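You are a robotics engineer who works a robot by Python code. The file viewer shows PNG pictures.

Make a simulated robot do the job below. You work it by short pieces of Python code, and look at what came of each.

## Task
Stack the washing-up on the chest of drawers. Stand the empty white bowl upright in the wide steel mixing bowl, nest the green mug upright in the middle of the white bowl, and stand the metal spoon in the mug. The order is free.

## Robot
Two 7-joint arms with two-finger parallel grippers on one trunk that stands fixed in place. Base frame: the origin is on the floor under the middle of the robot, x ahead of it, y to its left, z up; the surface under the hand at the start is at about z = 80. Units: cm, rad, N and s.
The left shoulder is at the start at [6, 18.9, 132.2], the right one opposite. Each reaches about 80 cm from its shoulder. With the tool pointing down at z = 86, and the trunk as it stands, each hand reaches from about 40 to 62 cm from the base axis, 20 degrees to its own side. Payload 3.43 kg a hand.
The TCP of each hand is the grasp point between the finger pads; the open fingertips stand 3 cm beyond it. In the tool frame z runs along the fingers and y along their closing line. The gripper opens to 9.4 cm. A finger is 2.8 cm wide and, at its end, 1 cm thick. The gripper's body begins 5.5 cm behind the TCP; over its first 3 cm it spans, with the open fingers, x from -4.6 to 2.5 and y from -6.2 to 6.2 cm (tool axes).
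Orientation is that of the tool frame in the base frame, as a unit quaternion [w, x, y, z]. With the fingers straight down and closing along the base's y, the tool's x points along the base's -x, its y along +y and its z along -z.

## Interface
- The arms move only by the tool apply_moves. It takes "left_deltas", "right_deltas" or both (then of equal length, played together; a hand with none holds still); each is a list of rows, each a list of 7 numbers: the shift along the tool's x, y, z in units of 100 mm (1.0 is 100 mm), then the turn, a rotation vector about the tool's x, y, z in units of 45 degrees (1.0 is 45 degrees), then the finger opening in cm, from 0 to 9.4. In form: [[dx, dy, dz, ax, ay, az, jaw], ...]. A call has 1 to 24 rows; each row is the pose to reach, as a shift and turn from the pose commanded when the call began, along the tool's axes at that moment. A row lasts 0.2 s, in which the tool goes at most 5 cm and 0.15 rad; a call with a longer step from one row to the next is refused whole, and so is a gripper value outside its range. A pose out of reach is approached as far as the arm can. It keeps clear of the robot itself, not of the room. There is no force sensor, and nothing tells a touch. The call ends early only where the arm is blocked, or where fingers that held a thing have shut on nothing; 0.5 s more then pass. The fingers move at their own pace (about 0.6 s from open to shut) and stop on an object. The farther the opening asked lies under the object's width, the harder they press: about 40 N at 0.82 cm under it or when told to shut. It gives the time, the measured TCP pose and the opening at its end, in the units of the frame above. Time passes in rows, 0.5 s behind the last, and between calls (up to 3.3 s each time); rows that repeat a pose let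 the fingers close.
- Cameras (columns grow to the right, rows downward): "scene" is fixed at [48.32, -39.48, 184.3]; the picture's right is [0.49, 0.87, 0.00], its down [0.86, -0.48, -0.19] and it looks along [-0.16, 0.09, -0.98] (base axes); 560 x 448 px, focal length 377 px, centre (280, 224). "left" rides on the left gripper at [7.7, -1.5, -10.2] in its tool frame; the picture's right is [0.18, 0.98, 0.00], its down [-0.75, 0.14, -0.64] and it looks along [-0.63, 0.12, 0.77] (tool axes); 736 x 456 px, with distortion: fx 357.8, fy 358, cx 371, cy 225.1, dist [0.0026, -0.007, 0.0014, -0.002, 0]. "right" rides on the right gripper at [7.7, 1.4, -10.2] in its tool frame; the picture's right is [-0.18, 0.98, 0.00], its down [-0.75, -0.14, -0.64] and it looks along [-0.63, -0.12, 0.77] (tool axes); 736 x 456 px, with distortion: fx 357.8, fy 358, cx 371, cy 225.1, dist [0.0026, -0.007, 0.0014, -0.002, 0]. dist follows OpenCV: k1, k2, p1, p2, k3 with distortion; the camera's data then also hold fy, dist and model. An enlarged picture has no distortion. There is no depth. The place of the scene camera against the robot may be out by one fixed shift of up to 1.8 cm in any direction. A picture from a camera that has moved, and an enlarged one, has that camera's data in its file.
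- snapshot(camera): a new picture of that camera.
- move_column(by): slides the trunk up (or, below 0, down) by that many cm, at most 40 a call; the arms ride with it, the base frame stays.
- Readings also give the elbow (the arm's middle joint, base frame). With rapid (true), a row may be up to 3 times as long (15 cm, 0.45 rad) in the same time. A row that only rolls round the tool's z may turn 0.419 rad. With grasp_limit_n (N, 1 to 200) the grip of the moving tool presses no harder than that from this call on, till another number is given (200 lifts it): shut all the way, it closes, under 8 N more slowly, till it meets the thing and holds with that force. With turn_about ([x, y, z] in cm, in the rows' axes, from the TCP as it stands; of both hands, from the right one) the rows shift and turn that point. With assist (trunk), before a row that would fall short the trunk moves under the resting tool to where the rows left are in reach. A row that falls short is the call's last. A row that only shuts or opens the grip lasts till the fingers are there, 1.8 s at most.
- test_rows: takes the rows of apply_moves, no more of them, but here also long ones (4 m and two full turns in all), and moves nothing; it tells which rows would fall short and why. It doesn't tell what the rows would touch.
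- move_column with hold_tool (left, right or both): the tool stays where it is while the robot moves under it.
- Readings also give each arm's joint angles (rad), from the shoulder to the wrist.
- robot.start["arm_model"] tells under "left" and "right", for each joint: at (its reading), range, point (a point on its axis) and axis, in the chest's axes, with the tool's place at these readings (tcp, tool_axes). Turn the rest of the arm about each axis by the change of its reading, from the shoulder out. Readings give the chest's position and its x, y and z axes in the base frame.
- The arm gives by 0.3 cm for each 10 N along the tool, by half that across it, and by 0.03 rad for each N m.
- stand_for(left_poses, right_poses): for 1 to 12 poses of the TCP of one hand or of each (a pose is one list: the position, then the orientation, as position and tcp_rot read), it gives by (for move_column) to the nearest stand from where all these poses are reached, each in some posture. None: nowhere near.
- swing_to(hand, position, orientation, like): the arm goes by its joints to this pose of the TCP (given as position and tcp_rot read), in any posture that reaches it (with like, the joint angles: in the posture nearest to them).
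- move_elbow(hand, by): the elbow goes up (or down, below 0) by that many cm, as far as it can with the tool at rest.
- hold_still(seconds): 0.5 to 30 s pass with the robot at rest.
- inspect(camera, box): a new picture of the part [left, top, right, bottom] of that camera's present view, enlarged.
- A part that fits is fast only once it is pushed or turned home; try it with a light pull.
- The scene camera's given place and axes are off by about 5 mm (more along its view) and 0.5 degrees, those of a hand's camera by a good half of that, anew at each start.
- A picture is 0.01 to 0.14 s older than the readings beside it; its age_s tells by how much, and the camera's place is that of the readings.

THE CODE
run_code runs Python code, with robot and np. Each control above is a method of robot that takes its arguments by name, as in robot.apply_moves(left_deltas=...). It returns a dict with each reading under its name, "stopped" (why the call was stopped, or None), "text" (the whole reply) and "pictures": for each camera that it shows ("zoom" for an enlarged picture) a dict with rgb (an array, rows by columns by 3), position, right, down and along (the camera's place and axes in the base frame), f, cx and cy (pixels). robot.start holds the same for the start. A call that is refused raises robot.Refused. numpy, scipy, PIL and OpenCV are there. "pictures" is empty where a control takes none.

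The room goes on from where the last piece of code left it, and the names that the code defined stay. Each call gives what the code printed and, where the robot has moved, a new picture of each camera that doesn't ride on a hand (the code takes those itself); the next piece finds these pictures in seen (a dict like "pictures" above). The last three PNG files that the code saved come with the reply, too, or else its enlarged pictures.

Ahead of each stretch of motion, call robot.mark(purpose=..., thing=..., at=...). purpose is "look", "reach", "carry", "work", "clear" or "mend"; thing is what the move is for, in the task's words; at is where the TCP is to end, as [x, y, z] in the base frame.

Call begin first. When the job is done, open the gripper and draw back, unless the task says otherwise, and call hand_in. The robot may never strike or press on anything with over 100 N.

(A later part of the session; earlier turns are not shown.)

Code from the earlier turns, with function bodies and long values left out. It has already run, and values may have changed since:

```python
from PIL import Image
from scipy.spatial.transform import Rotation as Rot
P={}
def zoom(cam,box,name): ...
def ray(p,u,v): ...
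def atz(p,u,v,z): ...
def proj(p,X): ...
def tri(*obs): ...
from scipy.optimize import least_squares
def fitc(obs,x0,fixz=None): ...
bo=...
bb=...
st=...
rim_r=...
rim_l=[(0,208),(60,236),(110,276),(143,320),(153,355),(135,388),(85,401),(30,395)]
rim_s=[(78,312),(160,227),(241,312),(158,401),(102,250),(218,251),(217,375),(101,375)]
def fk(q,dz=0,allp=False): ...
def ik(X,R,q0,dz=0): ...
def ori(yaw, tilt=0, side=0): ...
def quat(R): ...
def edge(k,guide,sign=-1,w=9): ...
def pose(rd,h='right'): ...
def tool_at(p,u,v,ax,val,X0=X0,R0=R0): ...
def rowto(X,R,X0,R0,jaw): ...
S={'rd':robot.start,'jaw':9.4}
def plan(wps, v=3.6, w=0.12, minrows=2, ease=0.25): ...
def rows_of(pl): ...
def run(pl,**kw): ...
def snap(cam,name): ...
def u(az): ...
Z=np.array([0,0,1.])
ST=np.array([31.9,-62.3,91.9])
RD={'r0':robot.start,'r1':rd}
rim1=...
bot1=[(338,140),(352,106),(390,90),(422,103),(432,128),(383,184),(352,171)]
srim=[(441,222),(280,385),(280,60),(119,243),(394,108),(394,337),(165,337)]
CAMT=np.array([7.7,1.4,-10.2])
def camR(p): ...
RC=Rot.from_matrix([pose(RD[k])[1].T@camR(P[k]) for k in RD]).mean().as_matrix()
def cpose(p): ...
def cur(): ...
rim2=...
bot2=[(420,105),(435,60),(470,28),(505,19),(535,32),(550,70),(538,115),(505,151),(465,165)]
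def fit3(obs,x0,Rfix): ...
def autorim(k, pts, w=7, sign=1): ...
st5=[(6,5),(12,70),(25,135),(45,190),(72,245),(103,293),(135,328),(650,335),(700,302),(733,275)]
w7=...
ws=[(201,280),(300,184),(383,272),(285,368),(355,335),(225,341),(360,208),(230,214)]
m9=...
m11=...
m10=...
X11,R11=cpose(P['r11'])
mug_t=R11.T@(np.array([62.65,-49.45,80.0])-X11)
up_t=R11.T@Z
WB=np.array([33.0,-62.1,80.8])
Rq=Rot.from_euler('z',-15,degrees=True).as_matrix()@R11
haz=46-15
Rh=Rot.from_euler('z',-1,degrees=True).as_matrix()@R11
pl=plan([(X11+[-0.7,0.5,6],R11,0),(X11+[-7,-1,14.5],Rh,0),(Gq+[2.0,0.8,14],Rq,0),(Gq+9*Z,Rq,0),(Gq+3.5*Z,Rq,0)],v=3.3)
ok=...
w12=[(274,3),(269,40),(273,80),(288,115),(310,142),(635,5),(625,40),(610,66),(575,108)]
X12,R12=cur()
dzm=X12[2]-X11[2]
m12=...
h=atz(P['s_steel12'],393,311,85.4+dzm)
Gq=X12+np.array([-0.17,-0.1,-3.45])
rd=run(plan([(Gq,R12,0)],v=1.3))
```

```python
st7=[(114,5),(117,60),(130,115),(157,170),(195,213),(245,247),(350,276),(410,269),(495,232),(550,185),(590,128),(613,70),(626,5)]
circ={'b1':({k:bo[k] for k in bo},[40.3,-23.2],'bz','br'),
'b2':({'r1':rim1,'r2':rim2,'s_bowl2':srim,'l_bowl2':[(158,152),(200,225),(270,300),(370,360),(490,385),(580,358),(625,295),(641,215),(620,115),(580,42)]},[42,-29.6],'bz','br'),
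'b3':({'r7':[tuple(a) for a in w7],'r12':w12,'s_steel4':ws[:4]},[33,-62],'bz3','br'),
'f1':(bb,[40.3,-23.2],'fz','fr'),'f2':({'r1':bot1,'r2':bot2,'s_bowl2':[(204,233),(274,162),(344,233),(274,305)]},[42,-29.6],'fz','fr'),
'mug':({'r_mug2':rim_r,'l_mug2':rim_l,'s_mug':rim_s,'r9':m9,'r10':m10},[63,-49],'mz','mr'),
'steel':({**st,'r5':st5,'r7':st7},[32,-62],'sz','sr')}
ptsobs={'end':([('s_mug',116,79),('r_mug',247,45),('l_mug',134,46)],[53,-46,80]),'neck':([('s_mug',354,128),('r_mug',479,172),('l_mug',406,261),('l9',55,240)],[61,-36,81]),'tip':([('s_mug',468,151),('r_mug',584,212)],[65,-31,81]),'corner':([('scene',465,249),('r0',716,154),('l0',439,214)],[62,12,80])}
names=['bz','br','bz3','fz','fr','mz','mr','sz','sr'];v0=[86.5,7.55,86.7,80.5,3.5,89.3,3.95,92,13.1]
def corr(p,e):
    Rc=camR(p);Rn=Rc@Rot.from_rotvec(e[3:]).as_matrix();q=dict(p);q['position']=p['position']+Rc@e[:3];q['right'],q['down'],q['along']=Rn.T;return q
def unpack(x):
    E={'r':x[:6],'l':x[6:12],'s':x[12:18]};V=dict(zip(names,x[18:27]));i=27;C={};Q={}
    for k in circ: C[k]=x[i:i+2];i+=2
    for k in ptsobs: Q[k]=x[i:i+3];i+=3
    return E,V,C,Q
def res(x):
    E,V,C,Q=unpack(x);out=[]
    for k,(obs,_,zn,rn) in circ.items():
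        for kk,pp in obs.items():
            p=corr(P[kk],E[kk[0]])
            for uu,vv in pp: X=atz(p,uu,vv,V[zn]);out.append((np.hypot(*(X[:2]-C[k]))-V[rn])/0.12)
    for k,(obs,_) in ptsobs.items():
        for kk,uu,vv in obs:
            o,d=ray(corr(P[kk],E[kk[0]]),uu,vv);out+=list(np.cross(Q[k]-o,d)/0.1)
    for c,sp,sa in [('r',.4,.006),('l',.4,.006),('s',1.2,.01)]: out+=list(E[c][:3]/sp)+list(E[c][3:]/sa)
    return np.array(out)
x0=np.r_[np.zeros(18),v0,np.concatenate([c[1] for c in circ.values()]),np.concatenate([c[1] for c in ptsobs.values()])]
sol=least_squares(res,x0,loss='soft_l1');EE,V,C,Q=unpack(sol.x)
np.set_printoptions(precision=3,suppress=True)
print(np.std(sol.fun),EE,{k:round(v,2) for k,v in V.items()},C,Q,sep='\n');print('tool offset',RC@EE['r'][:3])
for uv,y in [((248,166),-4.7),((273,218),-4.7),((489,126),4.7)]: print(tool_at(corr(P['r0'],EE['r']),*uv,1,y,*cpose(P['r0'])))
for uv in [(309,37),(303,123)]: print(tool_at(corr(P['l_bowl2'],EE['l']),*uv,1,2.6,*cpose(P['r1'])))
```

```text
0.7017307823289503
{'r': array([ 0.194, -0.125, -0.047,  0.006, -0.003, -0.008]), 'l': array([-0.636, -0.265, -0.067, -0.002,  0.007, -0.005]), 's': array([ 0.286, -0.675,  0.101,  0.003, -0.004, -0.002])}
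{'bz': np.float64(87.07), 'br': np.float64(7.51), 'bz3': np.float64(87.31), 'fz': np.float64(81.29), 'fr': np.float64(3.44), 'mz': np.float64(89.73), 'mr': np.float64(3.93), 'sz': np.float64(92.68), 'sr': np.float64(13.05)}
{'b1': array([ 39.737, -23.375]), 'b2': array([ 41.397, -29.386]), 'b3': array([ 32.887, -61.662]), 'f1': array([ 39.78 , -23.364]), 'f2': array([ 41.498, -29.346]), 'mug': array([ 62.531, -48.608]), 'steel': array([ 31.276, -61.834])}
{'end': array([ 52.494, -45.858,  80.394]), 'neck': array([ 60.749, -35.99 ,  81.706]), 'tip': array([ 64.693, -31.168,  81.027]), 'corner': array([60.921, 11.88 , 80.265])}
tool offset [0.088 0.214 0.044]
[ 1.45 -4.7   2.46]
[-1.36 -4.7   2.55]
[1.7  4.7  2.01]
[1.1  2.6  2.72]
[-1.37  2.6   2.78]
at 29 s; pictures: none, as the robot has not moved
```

```python
E0,N0,T0=Q['end'],Q['neck'],Q['tip'];dS=(T0-E0)*[1,1,0];LS=np.linalg.norm(dS);dS/=LS;azS=np.degrees(np.arctan2(dS[1],dS[0]));nS=u(azS-90);print(LS,azS)
for k,pp in [('r_mug',[(247,45),(280,60),(320,82),(360,106),(400,130),(440,153),(479,172)]),('l_mug',[(134,46),(175,73),(215,104),(260,143),(300,180),(350,224),(406,261)])]:
    p=corr(P[k],EE[k[0]])
    for uv in pp:
        o,dd=ray(p,*uv);X=o+dd*((E0-o)@nS)/(dd@nS);print((round(float((X-E0)@dS),1),round(float(X[2]),2)),end=' ')
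    print()
qn=np.array(S['rd']['right_joint angles'])
Xc,Rc=cur();gp=E0+4.5*dS
def ikpath(wps,q):
    Xa,Ra=Xc,Rc
    for X,R in wps:
        for s in np.linspace(0.1,1,10):
            q,e=ik(Xa+(X-Xa)*s,Ra@Rot.from_rotvec(s*Rot.from_matrix(Ra.T@R).as_rotvec()).as_matrix(),q,-15)
        print('  ',q.round(2),round(e,2));Xa,Ra=X,R
for nm,Ra,Rb in [('A',ori(azS,22),ori(30,-50)),('A2',ori(azS,22),ori(60,-50)),('B',ori(azS-180,-22),ori(-100,50))]:
    wps=[(Xc+8*Z,Rc),(gp+11*Z,Ra),(gp+3*Z,Ra),(gp+12*Z,Ra),(np.array([31,-63,110.]),Rb),(np.array([31,-63,98.]),Rb)]
    print(nm,robot.test_rows(right_deltas=rows_of([(a,b,3) for a,b in wps]))['text']);ikpath(wps,qn)
```

```text
19.094146674595734 50.293370661609984
(0.0, 80.37) (1.7, 80.3) (3.9, 80.55) (6.1, 80.98) (8.3, 81.41) (10.5, 81.76) (12.8, 81.81) 
(-0.0, 80.4) (1.6, 80.32) (3.3, 80.47) (5.5, 80.87) (7.6, 81.35) (10.2, 81.86) (12.9, 81.78) 
A right hand would fall short: row 5, 6 (row 5: joint 6 at its end (1 is at the shoulder); short by 24.8 cm and 0.995 rad; another posture of the arm reaches the last pose; with assist the robot looks for a place from which the rows are in reach)
   [ 1.12  0.52  0.44  1.51  0.22  0.29 -0.36] 0.0
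   [ 0.59  1.02  0.41  0.8   0.48  0.93 -1.76] 0.0
   [ 0.59  1.25  0.38  0.67  0.51  0.87 -1.8 ] 0.0
   [ 0.59  1.    0.41  0.81  0.48  0.94 -1.75] 0.0
   [ 0.81  0.81 -0.21  1.72 -0.95  0.96 -0.83] 6.65
   [ 0.79  1.1  -0.21  1.6  -0.98  0.96 -0.68] 4.51
A2 right hand would fall short: row 5 (row 5: joint 6 at its end (1 is at the shoulder); short by 0.3 cm and 0.017 rad; another posture of the arm reaches the last pose; with assist the robot looks for a place from which the rows are in reach)
   [ 1.12  0.52  0.44  1.51  0.22  0.29 -0.36] 0.0
   [ 0.59  1.02  0.41  0.8   0.48  0.93 -1.76] 0.0
   [ 0.59  1.25  0.38  0.67  0.51  0.87 -1.8 ] 0.0
   [ 0.59  1.    0.41  0.81  0.48  0.94 -1.75] 0.0
   [ 0.75  0.77 -0.17  1.74 -1.14  0.96 -1.01] 0.02
   [ 0.75  0.99 -0.07  1.69 -1.34  0.87 -0.7 ] 0.0
B every row is in reach
   [ 1.12  0.52  0.44  1.51  0.22  0.29 -0.36] 0.0
   [0.59 1.11 0.17 1.   0.5  0.88 1.35] 0.0
   [0.59 1.33 0.17 0.86 0.53 0.83 1.31] 0.0
   [0.59 1.09 0.17 1.01 0.5  0.89 1.36] 0.0
   [ 0.8   0.31  0.52  1.57 -1.4   0.68  2.07] 0.0
   [ 0.8   0.5   0.74  1.4  -1.71  0.68  2.47] 0.0
at 29 s; pictures: scene
```

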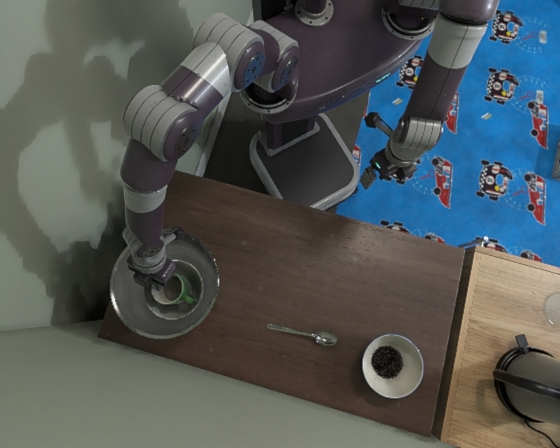

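```python
Xc,Rc=cur();up=Xc-4*Rc[:,2]+4*Z
robot.mark(purpose='clear',thing='green mug',at=up.round(1).tolist())
S['jaw']=3.0
pl=plan([(up,Rc,3.0)],v=2.8)
rd=robot.apply_moves(right_deltas=[[0,0,0,0,0,0,3.0]]+rows_of(pl));S['rd']=rd;print(rd['right_position'],rd['right_finger_gap'],rd['stopped'])
RD['r14']=rd;snap('right','r14');zoom('scene',[115,235,225,335],'s_steel14')
```

```text
[28.58, -62.24, 98.56] 3.02 None
at 31 s; pictures: scene, r14.png, s_steel14.png
```

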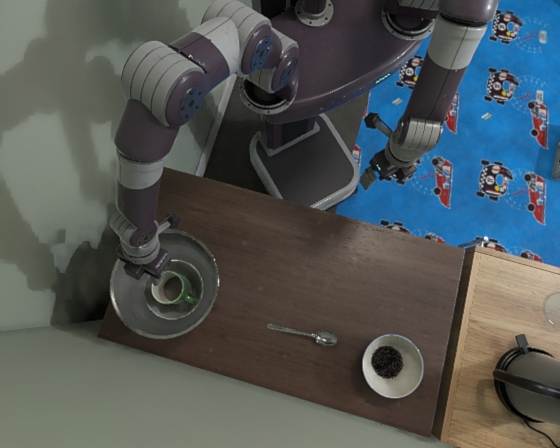

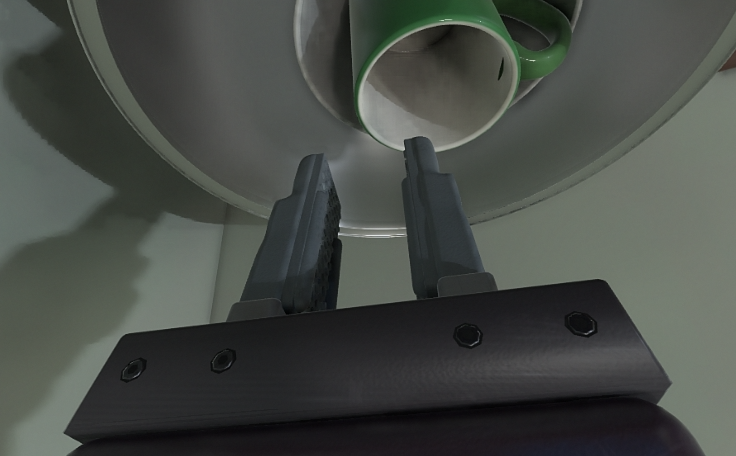

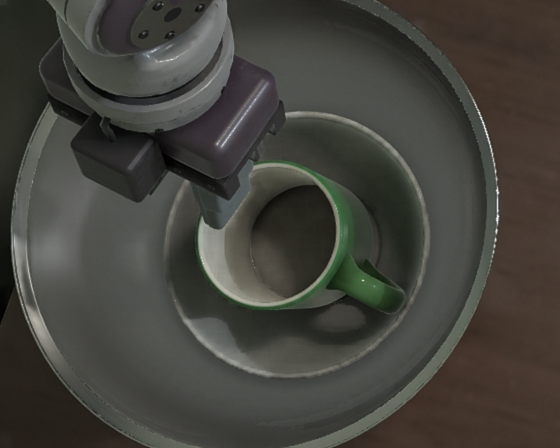

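```python
def cp(k): P[k+'c']=corr(P[k],EE[k[0]]);return k+'c'
m14=[(354,97),(362,68),(385,42),(415,25),(450,19),(490,27),(513,47),(521,72),(512,104),(490,129),(450,149),(400,151),(368,133)]
ms=[(196,238),(273,162),(346,233),(268,308),(322,287),(217,289),(325,182)]
print(fitc({cp('r14'):m14,cp('s_steel14'):ms},[33,-62,91,4]))
print('floor',fitc({'s_steel14c':[(249,250),(260,212),(287,190),(315,185),(258,279),(280,298)]},[33,-62,91,4],fixz=82.5))
print('bowl',fitc({'s_steel14c':[(432,235),(285,378),(305,110),(392,328),(200,341),(398,147),(163,255)]},[33,-62,87,7.5],fixz=87.3))
Rs=ori(azS-180,-27);cor_t=np.array([-1.35,0,2.45])
corner=np.r_[(E0+5.6*dS)[:2],80.35]+np.array([0.15,-0.05,0]);Gs=corner-Rs@cor_t;print(Gs)
Xc,Rc=cur();pre=Gs+5*Z
pl=plan([(Xc+[13,9,0.5],ori(-92,-2),3.0),(pre+[-1.5,-1,4],ori(azS-178,-25),3.0),(pre,Rs,3.0)],w=0.125)
t=robot.test_rows(right_deltas=rows_of(pl))['text'];print(len(pl),t)
ok=True
for a,b,c in pl:
    f=a+b@[0,0,3];rr=np.hypot(*(f-ST)[:2]);print(rr.round(1),f[2].round(1),end=' | ')
    if rr<17.5 and f[2]<94: ok=False
if ok and 'every' in t:
    robot.mark(purpose='reach',thing='metal spoon',at=Gs.round(1).tolist())
    rd=run(pl);RD['r15']=rd;snap('right','r15');zoom('scene',[115,235,225,335],'s_steel15');zoom('scene',[235,280,355,380],'s_spoon15')
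```

```text
(array([ 32.42, -61.82,  91.11,   4.07]), 0.114)
floor (array([ 32.47, -62.45,  91.4 ,   3.48]), 0.007)
bowl (array([  32.75,  -61.78, -249.19,    7.54]), 0.095)
[ 56.28  -41.53   83.146]
16 right hand would fall short: row 10, 11, 12 (row 10: joint 3, 6 at its end (1 is at the shoulder); short by 2.7 cm and 0.122 rad; another posture of the arm reaches the last pose; with assist the robot looks for a place from which the rows are in reach)
2.3 95.8 | 1.4 95.8 | 2.3 95.9 | 4.6 96.0 | 7.0 96.0 | 9.6 96.0 | 12.4 96.0 | 15.1 95.9 | 17.9 95.5 | 20.7 94.8 | 23.5 93.9 | 26.4 92.7 | 29.5 91.0 | 32.0 88.7 | 33.0 86.6 | 33.4 85.5 |
at 31 s; pictures: scene
```

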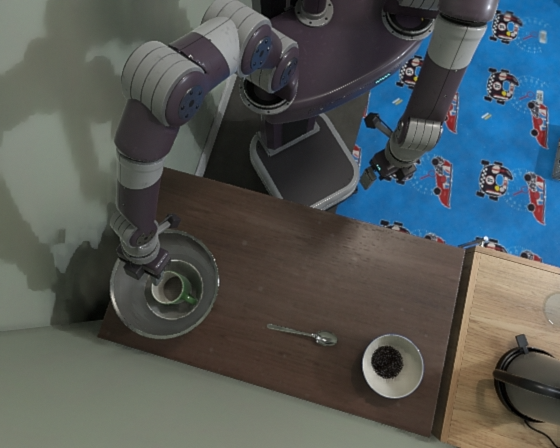

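```python
def slerp(Ra,Rb,s): return Ra@Rot.from_rotvec(s*Rot.from_matrix(Ra.T@Rb).as_rotvec()).as_matrix()
def lean(az,deg): return Rot.from_rotvec(np.radians(deg)*u(az-90)).as_matrix()
pl=plan([(Xc+[13,9,0],lean(-45,4)@slerp(Rc,Rs,0.5),3.0),(pre+[-1.5,-1,3.5],lean(-35,3)@slerp(Rc,Rs,0.95),3.0),(pre,Rs,3.0)],w=0.125)
t=robot.test_rows(right_deltas=rows_of(pl))['text'];print(len(pl),t,lean(-45,10)@-Z)
ok=True
for a,b,c in pl:
    f=a+b@[0,0,3];rr=np.hypot(*(f-ST)[:2]);print(rr.round(1),f[2].round(1),end=' | ')
    if rr<17.5 and f[2]<94: ok=False
if ok and 'every' in t:
    robot.mark(purpose='reach',thing='metal spoon',at=Gs.round(1).tolist())
    rd=run(pl);RD['r15']=rd;snap('right','r15');zoom('scene',[115,235,225,335],'s_steel15');zoom('scene',[235,280,355,380],'s_spoon15')
```

```text
15 every row is in reach [ 0.123 -0.123 -0.985]
2.2 95.7 | 1.2 95.7 | 2.7 95.6 | 5.2 95.6 | 7.9 95.6 | 10.6 95.6 | 13.5 95.5 | 16.5 95.3 | 19.6 94.7 | 22.8 93.7 | 26.0 92.4 | 29.1 90.7 | 31.8 88.6 | 32.9 86.5 | 33.4 85.5 | t 34.6 pos [56.49, -41.79, 88.2] gap 3.02 q [0.595, 1.227, 0.15, 0.935, 0.621, 0.885, 1.251] chest [0.2, -0.07, 117.31] stopped None
err [ 0.12 -0.26  0.06] [-0.07  0.14  0.18]
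at 35 s; pictures: scene, r15.png, s_steel15.png, s_spoon15.png
```

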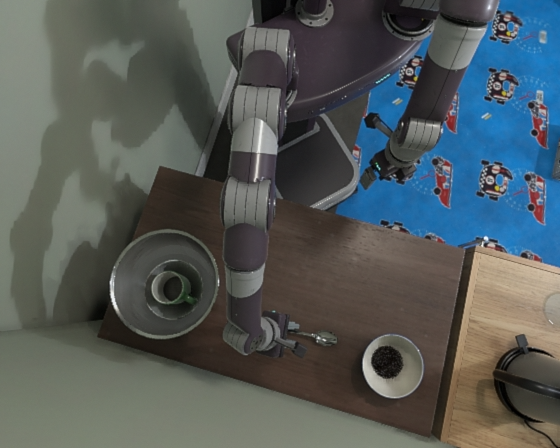

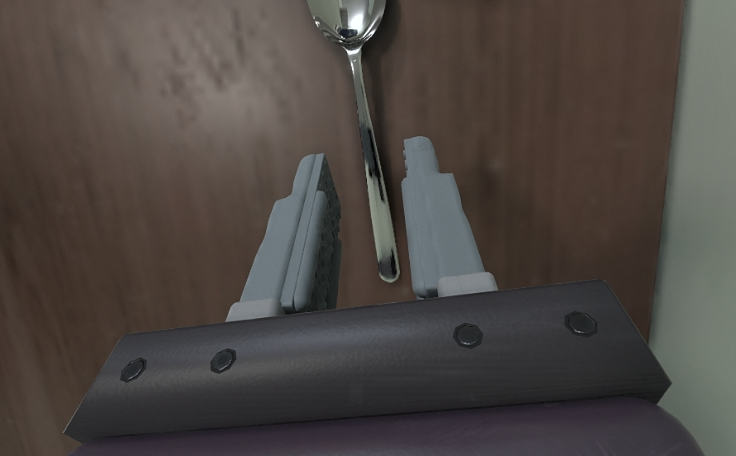

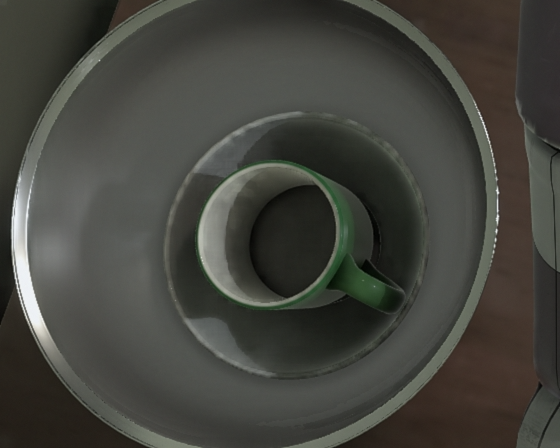

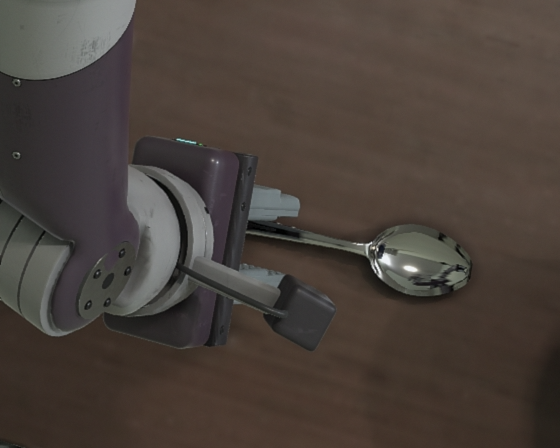

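```python
X15,R15=cur()
for sfx in ['','c']:
    for k in ['r15','r_mug','l_mug','s_mug']: cp(k)
    e=tri((P['r15'+sfx],390,282),(P['r_mug'+sfx],247,45),(P['l_mugc'],134,46));nk=tri((P['r15'+sfx],354,47),(P['r_mug'+sfx],479,172),(P['l_mugc'],406,261))
    print(sfx,e,nk,np.linalg.norm((nk[0]-e[0])[:2]),np.degrees(np.arctan2(*(nk[0]-e[0])[1::-1])))
    print(' lateral',(e[0]-X15)@nS,(nk[0]-X15)@nS)
    for zt in [2.1,2.5]: print(' tips',tool_at(P['r15'+sfx],325,153,2,zt,X15,R15),tool_at(P['r15'+sfx],404,139,2,zt,X15,R15))
for dz in [-0.5,0,0.5]:
    a=atz(P['r15c'],390,282,80.39+dz);b=atz(P['r15c'],354,47,81.71+dz);print(dz,a,b,np.linalg.norm((a-b)[:2]))
print(np.linalg.norm((N0-E0)[:2]),R15[:,1],nS)
```

```text
(array([ 52.439, -45.767,  80.858]), [0.19, 0.23, 0.25]) (array([ 60.814, -36.097,  81.897]), [0.22, 0.31, 0.2]) 12.792968107283686 49.102149226749596
 lateral -0.5089974940743646 -0.24304143056300553
 tips [ 1.44 -1.58  2.1 ] [1.47 1.47 2.1 ]
 tips [ 1.24 -1.68  2.5 ] [1.27 1.48 2.5 ]
c (array([ 52.494, -45.902,  80.386]), [0.08, 0.06, 0.02]) (array([ 60.864, -36.055,  81.579]), [0.04, 0.03, 0.03]) 12.924095279449732 49.63600105115672
 lateral -0.38034785619995964 -0.23206955091305645
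 tips [ 1.64 -1.4   2.1 ] [1.69 1.64 2.1 ]
 tips [ 1.44 -1.5   2.5 ] [1.49 1.64 2.5 ]
-0.5 [ 52.312 -46.102  79.89 ] [ 60.93  -35.943  81.21 ] 13.322129703441657
0 [ 52.476 -45.98   80.39 ] [ 60.885 -36.073  81.71 ] 12.995178779878115
0.5 [ 52.64  -45.858  80.89 ] [ 60.84  -36.202  82.21 ] 12.668228639323504
12.865700934579753 [ 0.771 -0.636 -0.001] [ 0.769 -0.639  0.   ]
at 35 s; pictures: none, as the robot has not moved
```

```python
Gs=np.r_[(X15-0.33*nS)[:2],83.08];Rs=ori(49.8-180,-27)
rd=run(plan([(Gs,Rs,3.0)],v=1.8));RD['r16']=rd;snap('right','r16');zoom('left',[0,170,130,290],'l16')
```

```text
t 35.9 pos [56.15, -41.58, 83.38] gap 2.99 q [0.595, 1.358, 0.148, 0.846, 0.648, 0.848, 1.227] chest [0.13, -0.19, 117.38] stopped None
err [ 0.04 -0.    0.16] [ 0.05 -0.06 -0.03]
at 36 s; pictures: scene, r16.png, l16.png
```

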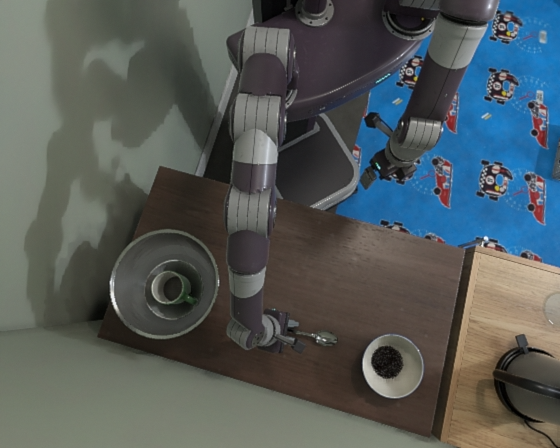

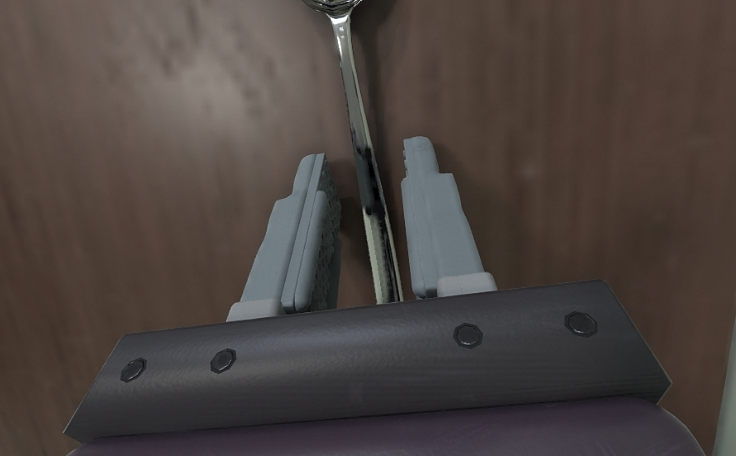

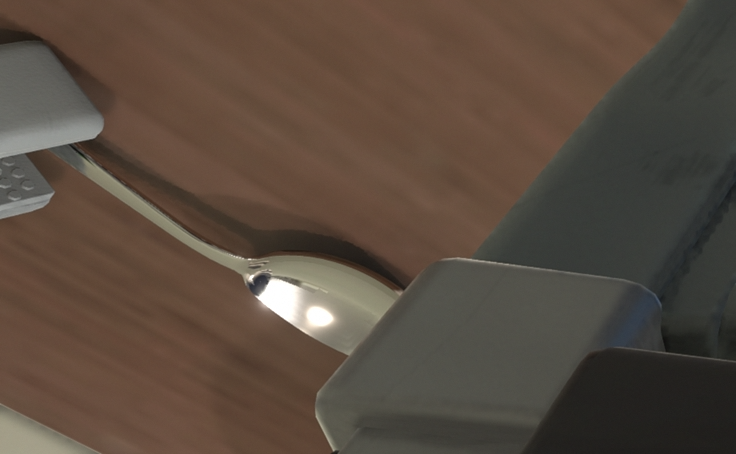

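```python
rd=robot.apply_moves(right_deltas=[[0,0,0,0,0,0,0]]);S['rd']=rd;S['jaw']=0;print(rd['right_position'],rd['right_finger_gap'],rd['stopped'])
RD['r17']=rd;snap('right','r17');zoom('left',[0,170,130,290],'l17');zoom('scene',[235,280,355,380],'s_spoon17')
```

```text
[56.23, -41.72, 83.22] 0.9 None
at 37 s; pictures: scene, r17.png, l17.png, s_spoon17.png
```

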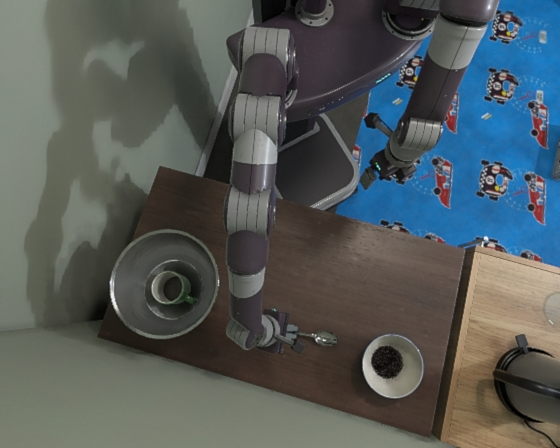

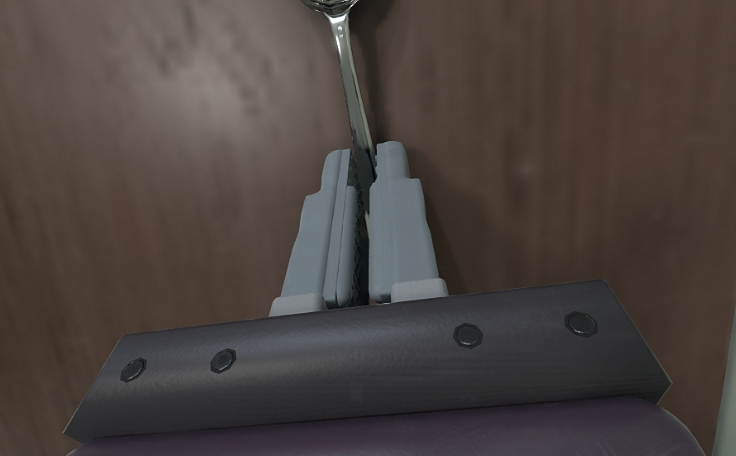

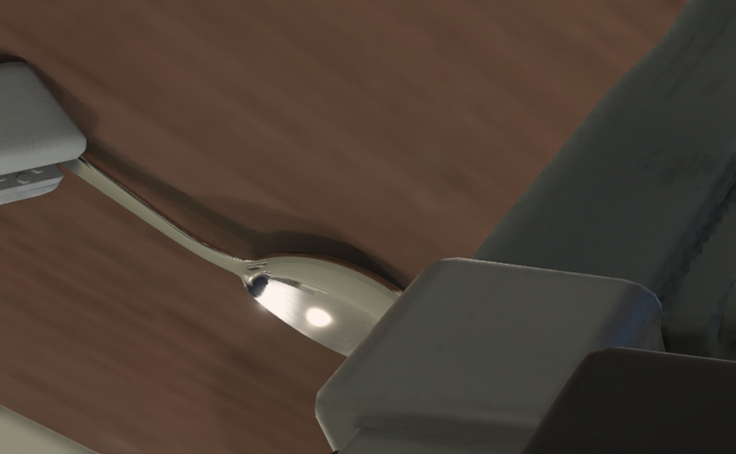

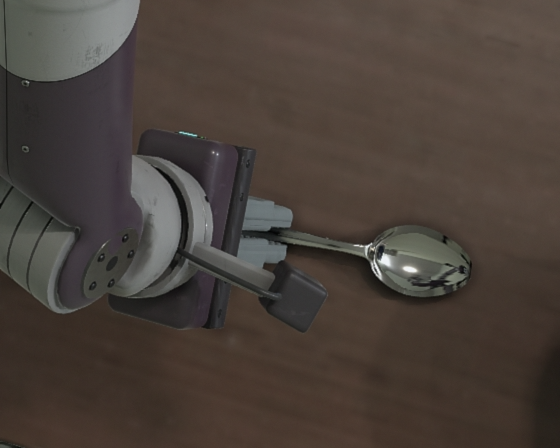

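```python
X17,R17=cur();tipw=np.array([64.8,-31.25,81.0]);tip_t=R17.T@(tipw-X17);end_t=R17.T@(E0-X17);print(tip_t,end_t)
MR=np.array([32.45,-61.9,91.1]);MF=np.array([32.5,-62.3,82.4])
yr=-105;Rr=ori(yr,33);da=-u(yr)
tip_in=MR-0.2*da;tip_fin=MF+1.9*da+0.45*Z;tip_pre=tip_in+2.5*Z
Gr=tip_fin-Rr@tip_t;Gpre=tip_pre-Rr@tip_t;print(Gr,Gpre)
pl=plan([(X17+[-0.3,-0.3,5],R17,0),(X17+[-6,-6,17],lean(-40,8)@slerp(R17,Rr,0.3),0),(Gpre+[7,5,3],lean(-45,8)@slerp(R17,Rr,0.8),0),(Gpre+[0.5,0.4,2.2],Rr,0),(Gpre,Rr,0)],w=0.12,v=3.4)
t=robot.test_rows(right_deltas=rows_of(pl+[(Gr,Rr,0)]))['text'];print(len(pl),t)
ok=True;q=np.array(S['rd']['right_joint angles'])
for a,b,c in pl:
    f=a+b@tip_t;rr=np.hypot(*(f-ST)[:2]);e_=a+b@end_t;q,_=ik(a,b,q,-15);print(rr.round(1),f[2].round(1),e_[2].round(1),q.round(2))
    if 10<rr<16.5 and f[2]<94.5: ok=False
print(ok)
if ok and 'every' in t:
    robot.mark(purpose='carry',thing='metal spoon',at=Gr.round(1).tolist())
    rd=run(pl);RD['r18']=rd;snap('right','r18');zoom('scene',[105,225,225,345],'s_steel18')
```

```text
[11.022 -0.35   8.246] [-6.251 -0.285  0.069]
[ 32.1   -65.146  95.768] [ 31.507 -66.775 106.518]
17 every row is in reach
45.2 82.1 81.5 [0.6  1.33 0.15 0.86 0.64 0.86 1.23]
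45.0 84.4 83.8 [0.6  1.26 0.16 0.91 0.64 0.87 1.24]
44.4 87.6 87.2 [0.61 1.16 0.16 0.99 0.62 0.88 1.25]
42.8 89.9 90.5 [0.62 1.04 0.18 1.08 0.56 0.84 1.25]
40.5 91.6 93.8 [0.62 0.93 0.19 1.18 0.46 0.78 1.26]
37.7 92.8 96.9 [0.63 0.83 0.2  1.25 0.35 0.73 1.29]
34.6 94.0 99.8 [0.64 0.76 0.2  1.3  0.21 0.72 1.33]
31.3 95.0 102.6 [0.66 0.71 0.18 1.32 0.09 0.73 1.37]
27.9 96.0 105.1 [ 0.68  0.68  0.17  1.33 -0.03  0.76  1.4 ]
24.2 96.9 107.4 [ 0.71  0.65  0.16  1.34 -0.14  0.77  1.42]
20.3 97.5 109.5 [ 0.74  0.63  0.16  1.34 -0.25  0.78  1.43]
16.2 97.8 111.1 [ 0.77  0.6   0.16  1.35 -0.36  0.76  1.44]
11.8 97.5 112.0 [ 0.81  0.58  0.18  1.38 -0.49  0.71  1.46]
7.2 96.9 112.3 [ 0.85  0.57  0.2   1.39 -0.6   0.71  1.46]
2.4 96.1 112.3 [ 0.89  0.58  0.21  1.39 -0.71  0.72  1.44]
0.7 94.7 111.0 [ 0.92  0.6   0.23  1.39 -0.75  0.69  1.45]
0.5 93.6 109.9 [ 0.92  0.61  0.24  1.39 -0.77  0.67  1.48]
True
t 40.3 pos [31.51, -66.84, 106.31] gap 0.89 q [0.92, 0.593, 0.272, 1.389, -0.773, 0.66, 1.485] chest [0.14, -0.3, 117.24] stopped None
err [-0.11  0.08 -0.29] [ 0.05 -0.26  0.16]
at 40 s; pictures: scene, r18.png, s_steel18.png
```

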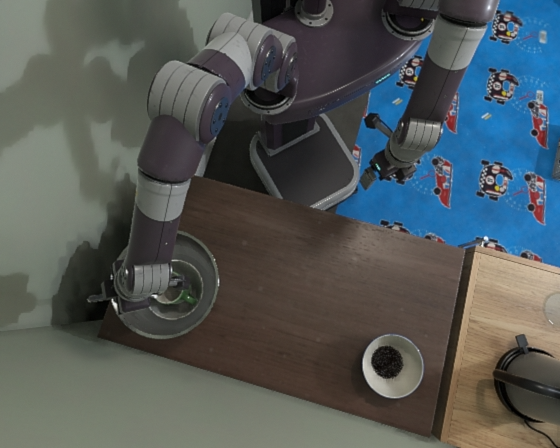

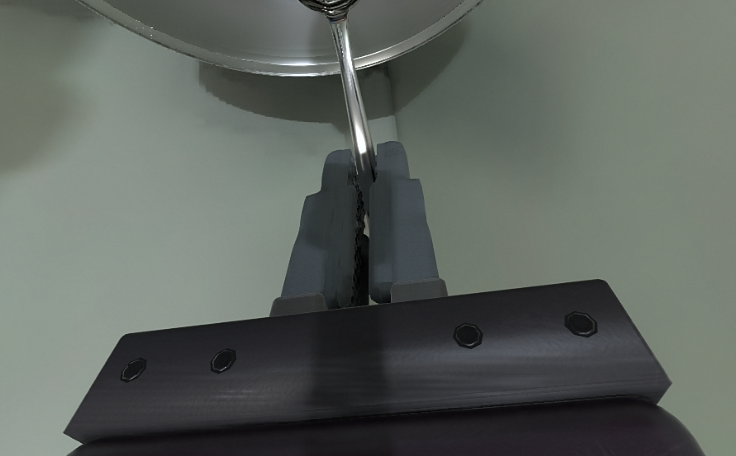

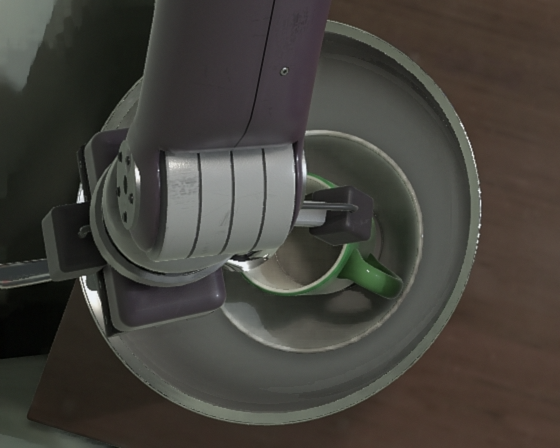

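```python
X18,R18=cur()
zoom('scene',[75,250,205,340],'s18b');zoom('scene',[140,262,200,315],'s18t')
from PIL import ImageDraw
for k in ['s18b','s18t']:
    cp(k);im=Image.fromarray(P[k]['rgb']).copy();dr=ImageDraw.Draw(im)
    for nm,pt in [('tip',tip_t),('end',end_t),('cam',CAMT)]:
        uv=proj(P[k+'c'],X18+R18@pt)[0];print(k,nm,uv);dr.ellipse([uv[0]-2,uv[1]-2,uv[0]+2,uv[1]+2],fill='red')
    im.save(k+'_m.png')
neck_t=R17.T@(atz(P[cp('r17')],339,17,81.62)-X17);piv=np.array([0,0,2.2]);cp('r18')
for e in [0,2,4,6]:
    Re=Rot.from_euler('y',-e,degrees=True).as_matrix();f=lambda p:X18+R18@(piv+Re@(p-piv))
    print(e,proj(P['r18c'],f(neck_t))[0],proj(P['s18tc'],f(tip_t))[0],proj(P['s18bc'],f(end_t))[0],f(tip_t))
```

```text
s18b tip [388.394 189.993]
s18b end [ 60.996 234.96 ]
s18b cam [436.962 176.71 ]
s18t tip [239.048 212.134]
s18t end [-403.399  300.373]
s18t cam [334.351 186.069]
0 [338.978  17.01 ] [239.048 212.134] [ 60.996 234.96 ] [ 32.336 -61.995  93.32 ]
2 [339.973  18.826] [227.653 215.751] [ 63.473 233.944] [ 32.237 -62.371  93.118]
4 [340.972  20.801] [215.918 219.398] [ 66.136 232.899] [ 32.136 -62.755  92.93 ]
6 [341.974  22.925] [203.851 223.073] [ 68.981 231.826] [ 32.033 -63.144  92.756]
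at 40 s; pictures: s18t.png, s18b_m.png, s18t_m.png
```

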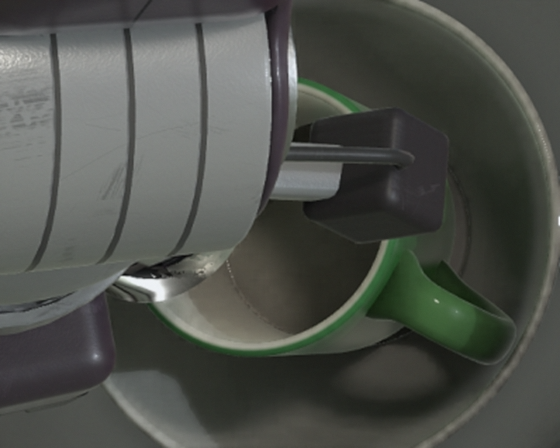

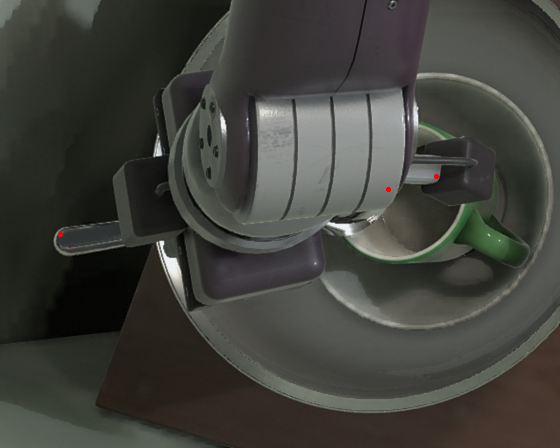

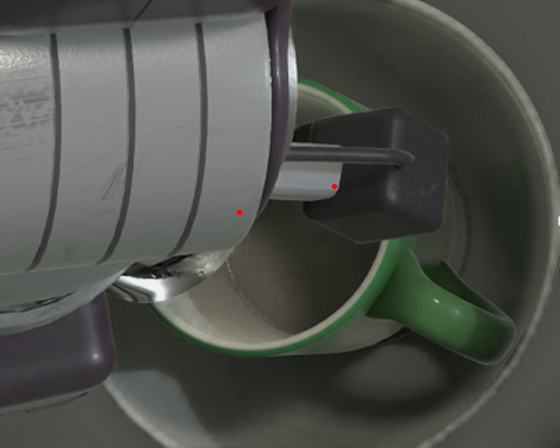

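```python
off=np.array([-0.25,0.15,0.05]);Gin=tip_in-Rr@tip_t+off
rd=run(plan([(Gin,Rr,0),(Gr+off,Rr,0)],v=2.0));RD['r19']=rd;snap('right','r19');zoom('scene',[105,225,225,345],'s_steel19')
```

```text
t 42.2 pos [31.63, -64.91, 95.89] gap 0.89 q [0.89, 0.735, 0.384, 1.388, -1.066, 0.527, 1.857] chest [0.26, -0.18, 117.41] stopped None
err [-0.15  0.04  0.05] [0.4  0.21 0.13]
at 42 s; pictures: scene, r19.png, s_steel19.png
```

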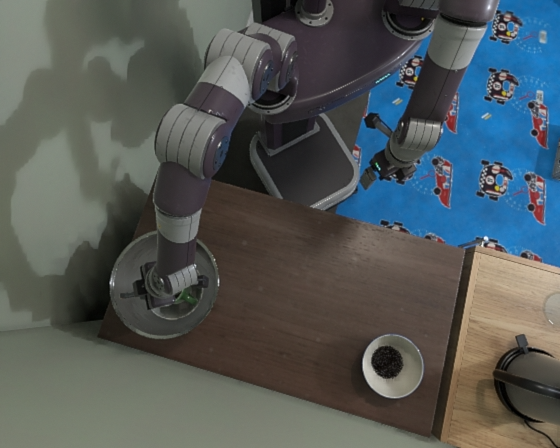

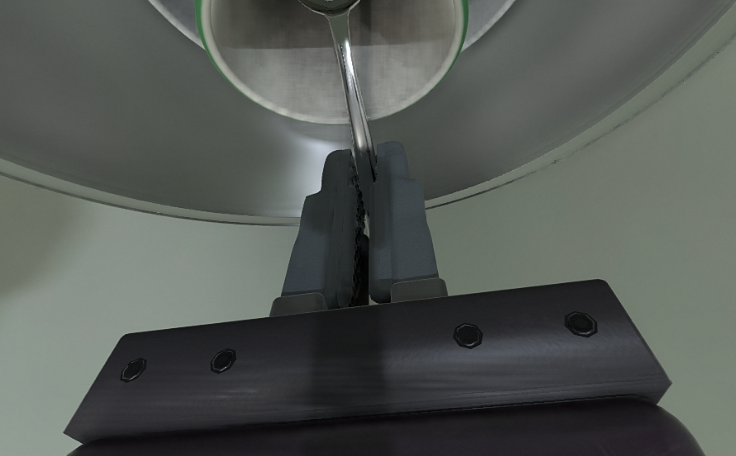

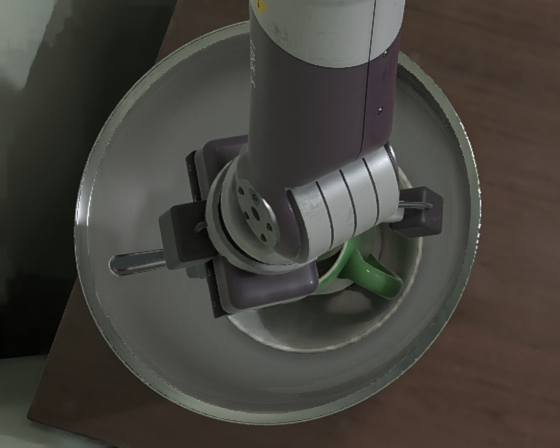

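```python
Xc,Rc=cur();S['jaw']=3.5
Xe=np.array([38,-43,110.]);Re=ori(-80,20)
pl=plan([(Xc-6*Rc[:,2],Rc,3.5),(Xe,Re,9.4)],v=3.3)
t=robot.test_rows(right_deltas=rows_of(pl))['text'];print(len(pl),t)
if 'every' in t:
    robot.mark(purpose='clear',thing='metal spoon',at=Xe.tolist())
    rd=robot.apply_moves(right_deltas=[[0,0,0,0,0,0,3.5]]+rows_of(pl));S['rd']=rd;S['jaw']=9.4;print(rd['right_position'],rd['right_finger_gap'],rd['stopped'])
    snap('right','r20');zoom('scene',[105,225,225,345],'s_steel20')
```

```text
11 every row is in reach
[38.22, -43.07, 109.72] 9.41 None
at 45 s; pictures: scene, r20.png, s_steel20.png
```

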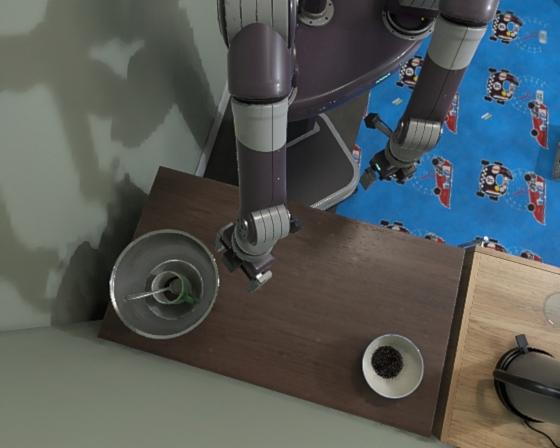

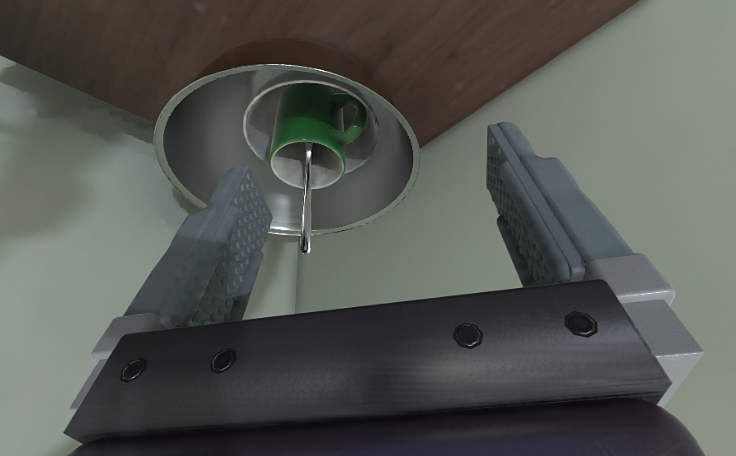

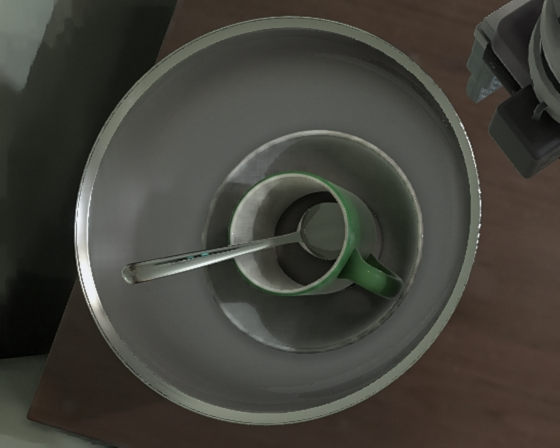

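```python
zoom('right',[140,50,440,260],'r20z');zoom('scene',[115,235,225,335],'s_fin')
print('spoon end',tri((P[cp('s_steel20')],122,274),(P[cp('r20')],305,253)),'neck',tri((P['s_steel20c'],300,237),(P['r20c'],309,140)))
print('mug',fit3({'r20c':[(270,160),(305,139),(345,166),(310,190)],'s_steel20c':[(229,235),(292,173),(352,233),(289,296),(334,277),(246,280),(336,190),(248,192)]},[32.4,-62,91],4.0))
print('white',fit3({'r20c':[(243,118),(310,81),(379,128),(270,87),(355,95),(258,152),(360,163)],'s_steel20c':[(202,243),(320,130),(424,236),(305,353),(392,312),(232,322)]},[32.8,-62,87],7.52))
print('steel',fitc({'s_steel20c':[(74,235),(290,16),(482,208),(267,425)]},[31,-62,92,13],fixz=92.68),C['steel'])
```

```text
spoon end (array([ 30.765, -70.512,  97.326]), [0.11, 0.11]) neck (array([ 32.202, -62.671,  86.656]), [0.04, 0.04])
mug (array([ 32.42, -62.02,  91.19]), array([-0. ,  2.6]), 0.024)
white (array([ 32.76, -62.04,  86.52]), array([-1. , -1.5]), 0.083)
steel (array([ 31.19, -61.83,  92.  ,  13.07]), 0.056) [ 31.276 -61.834]
at 45 s; pictures: r20z.png, s_fin.png
```

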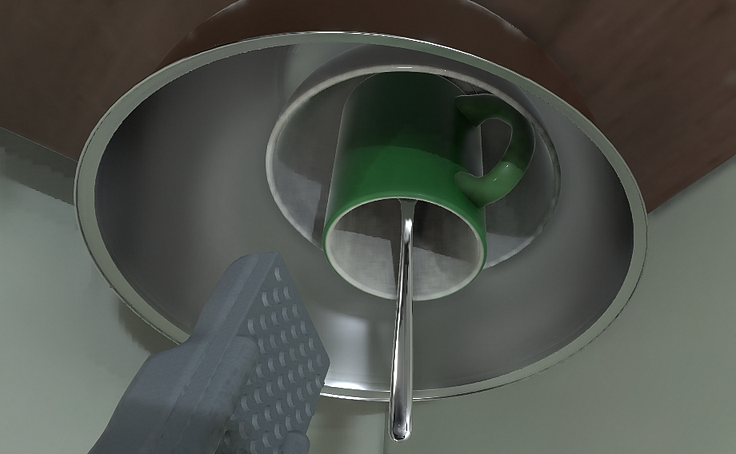

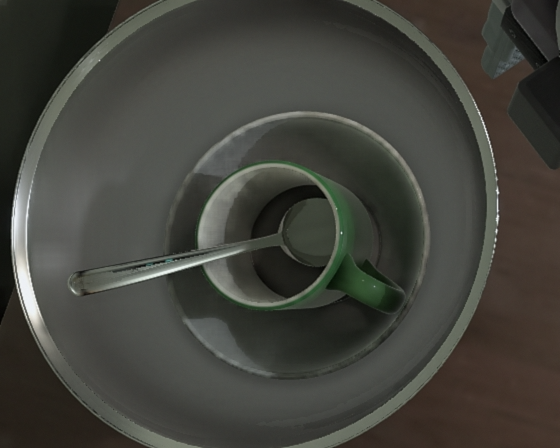

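Request:
hand_in()

```text
Handed in.
```

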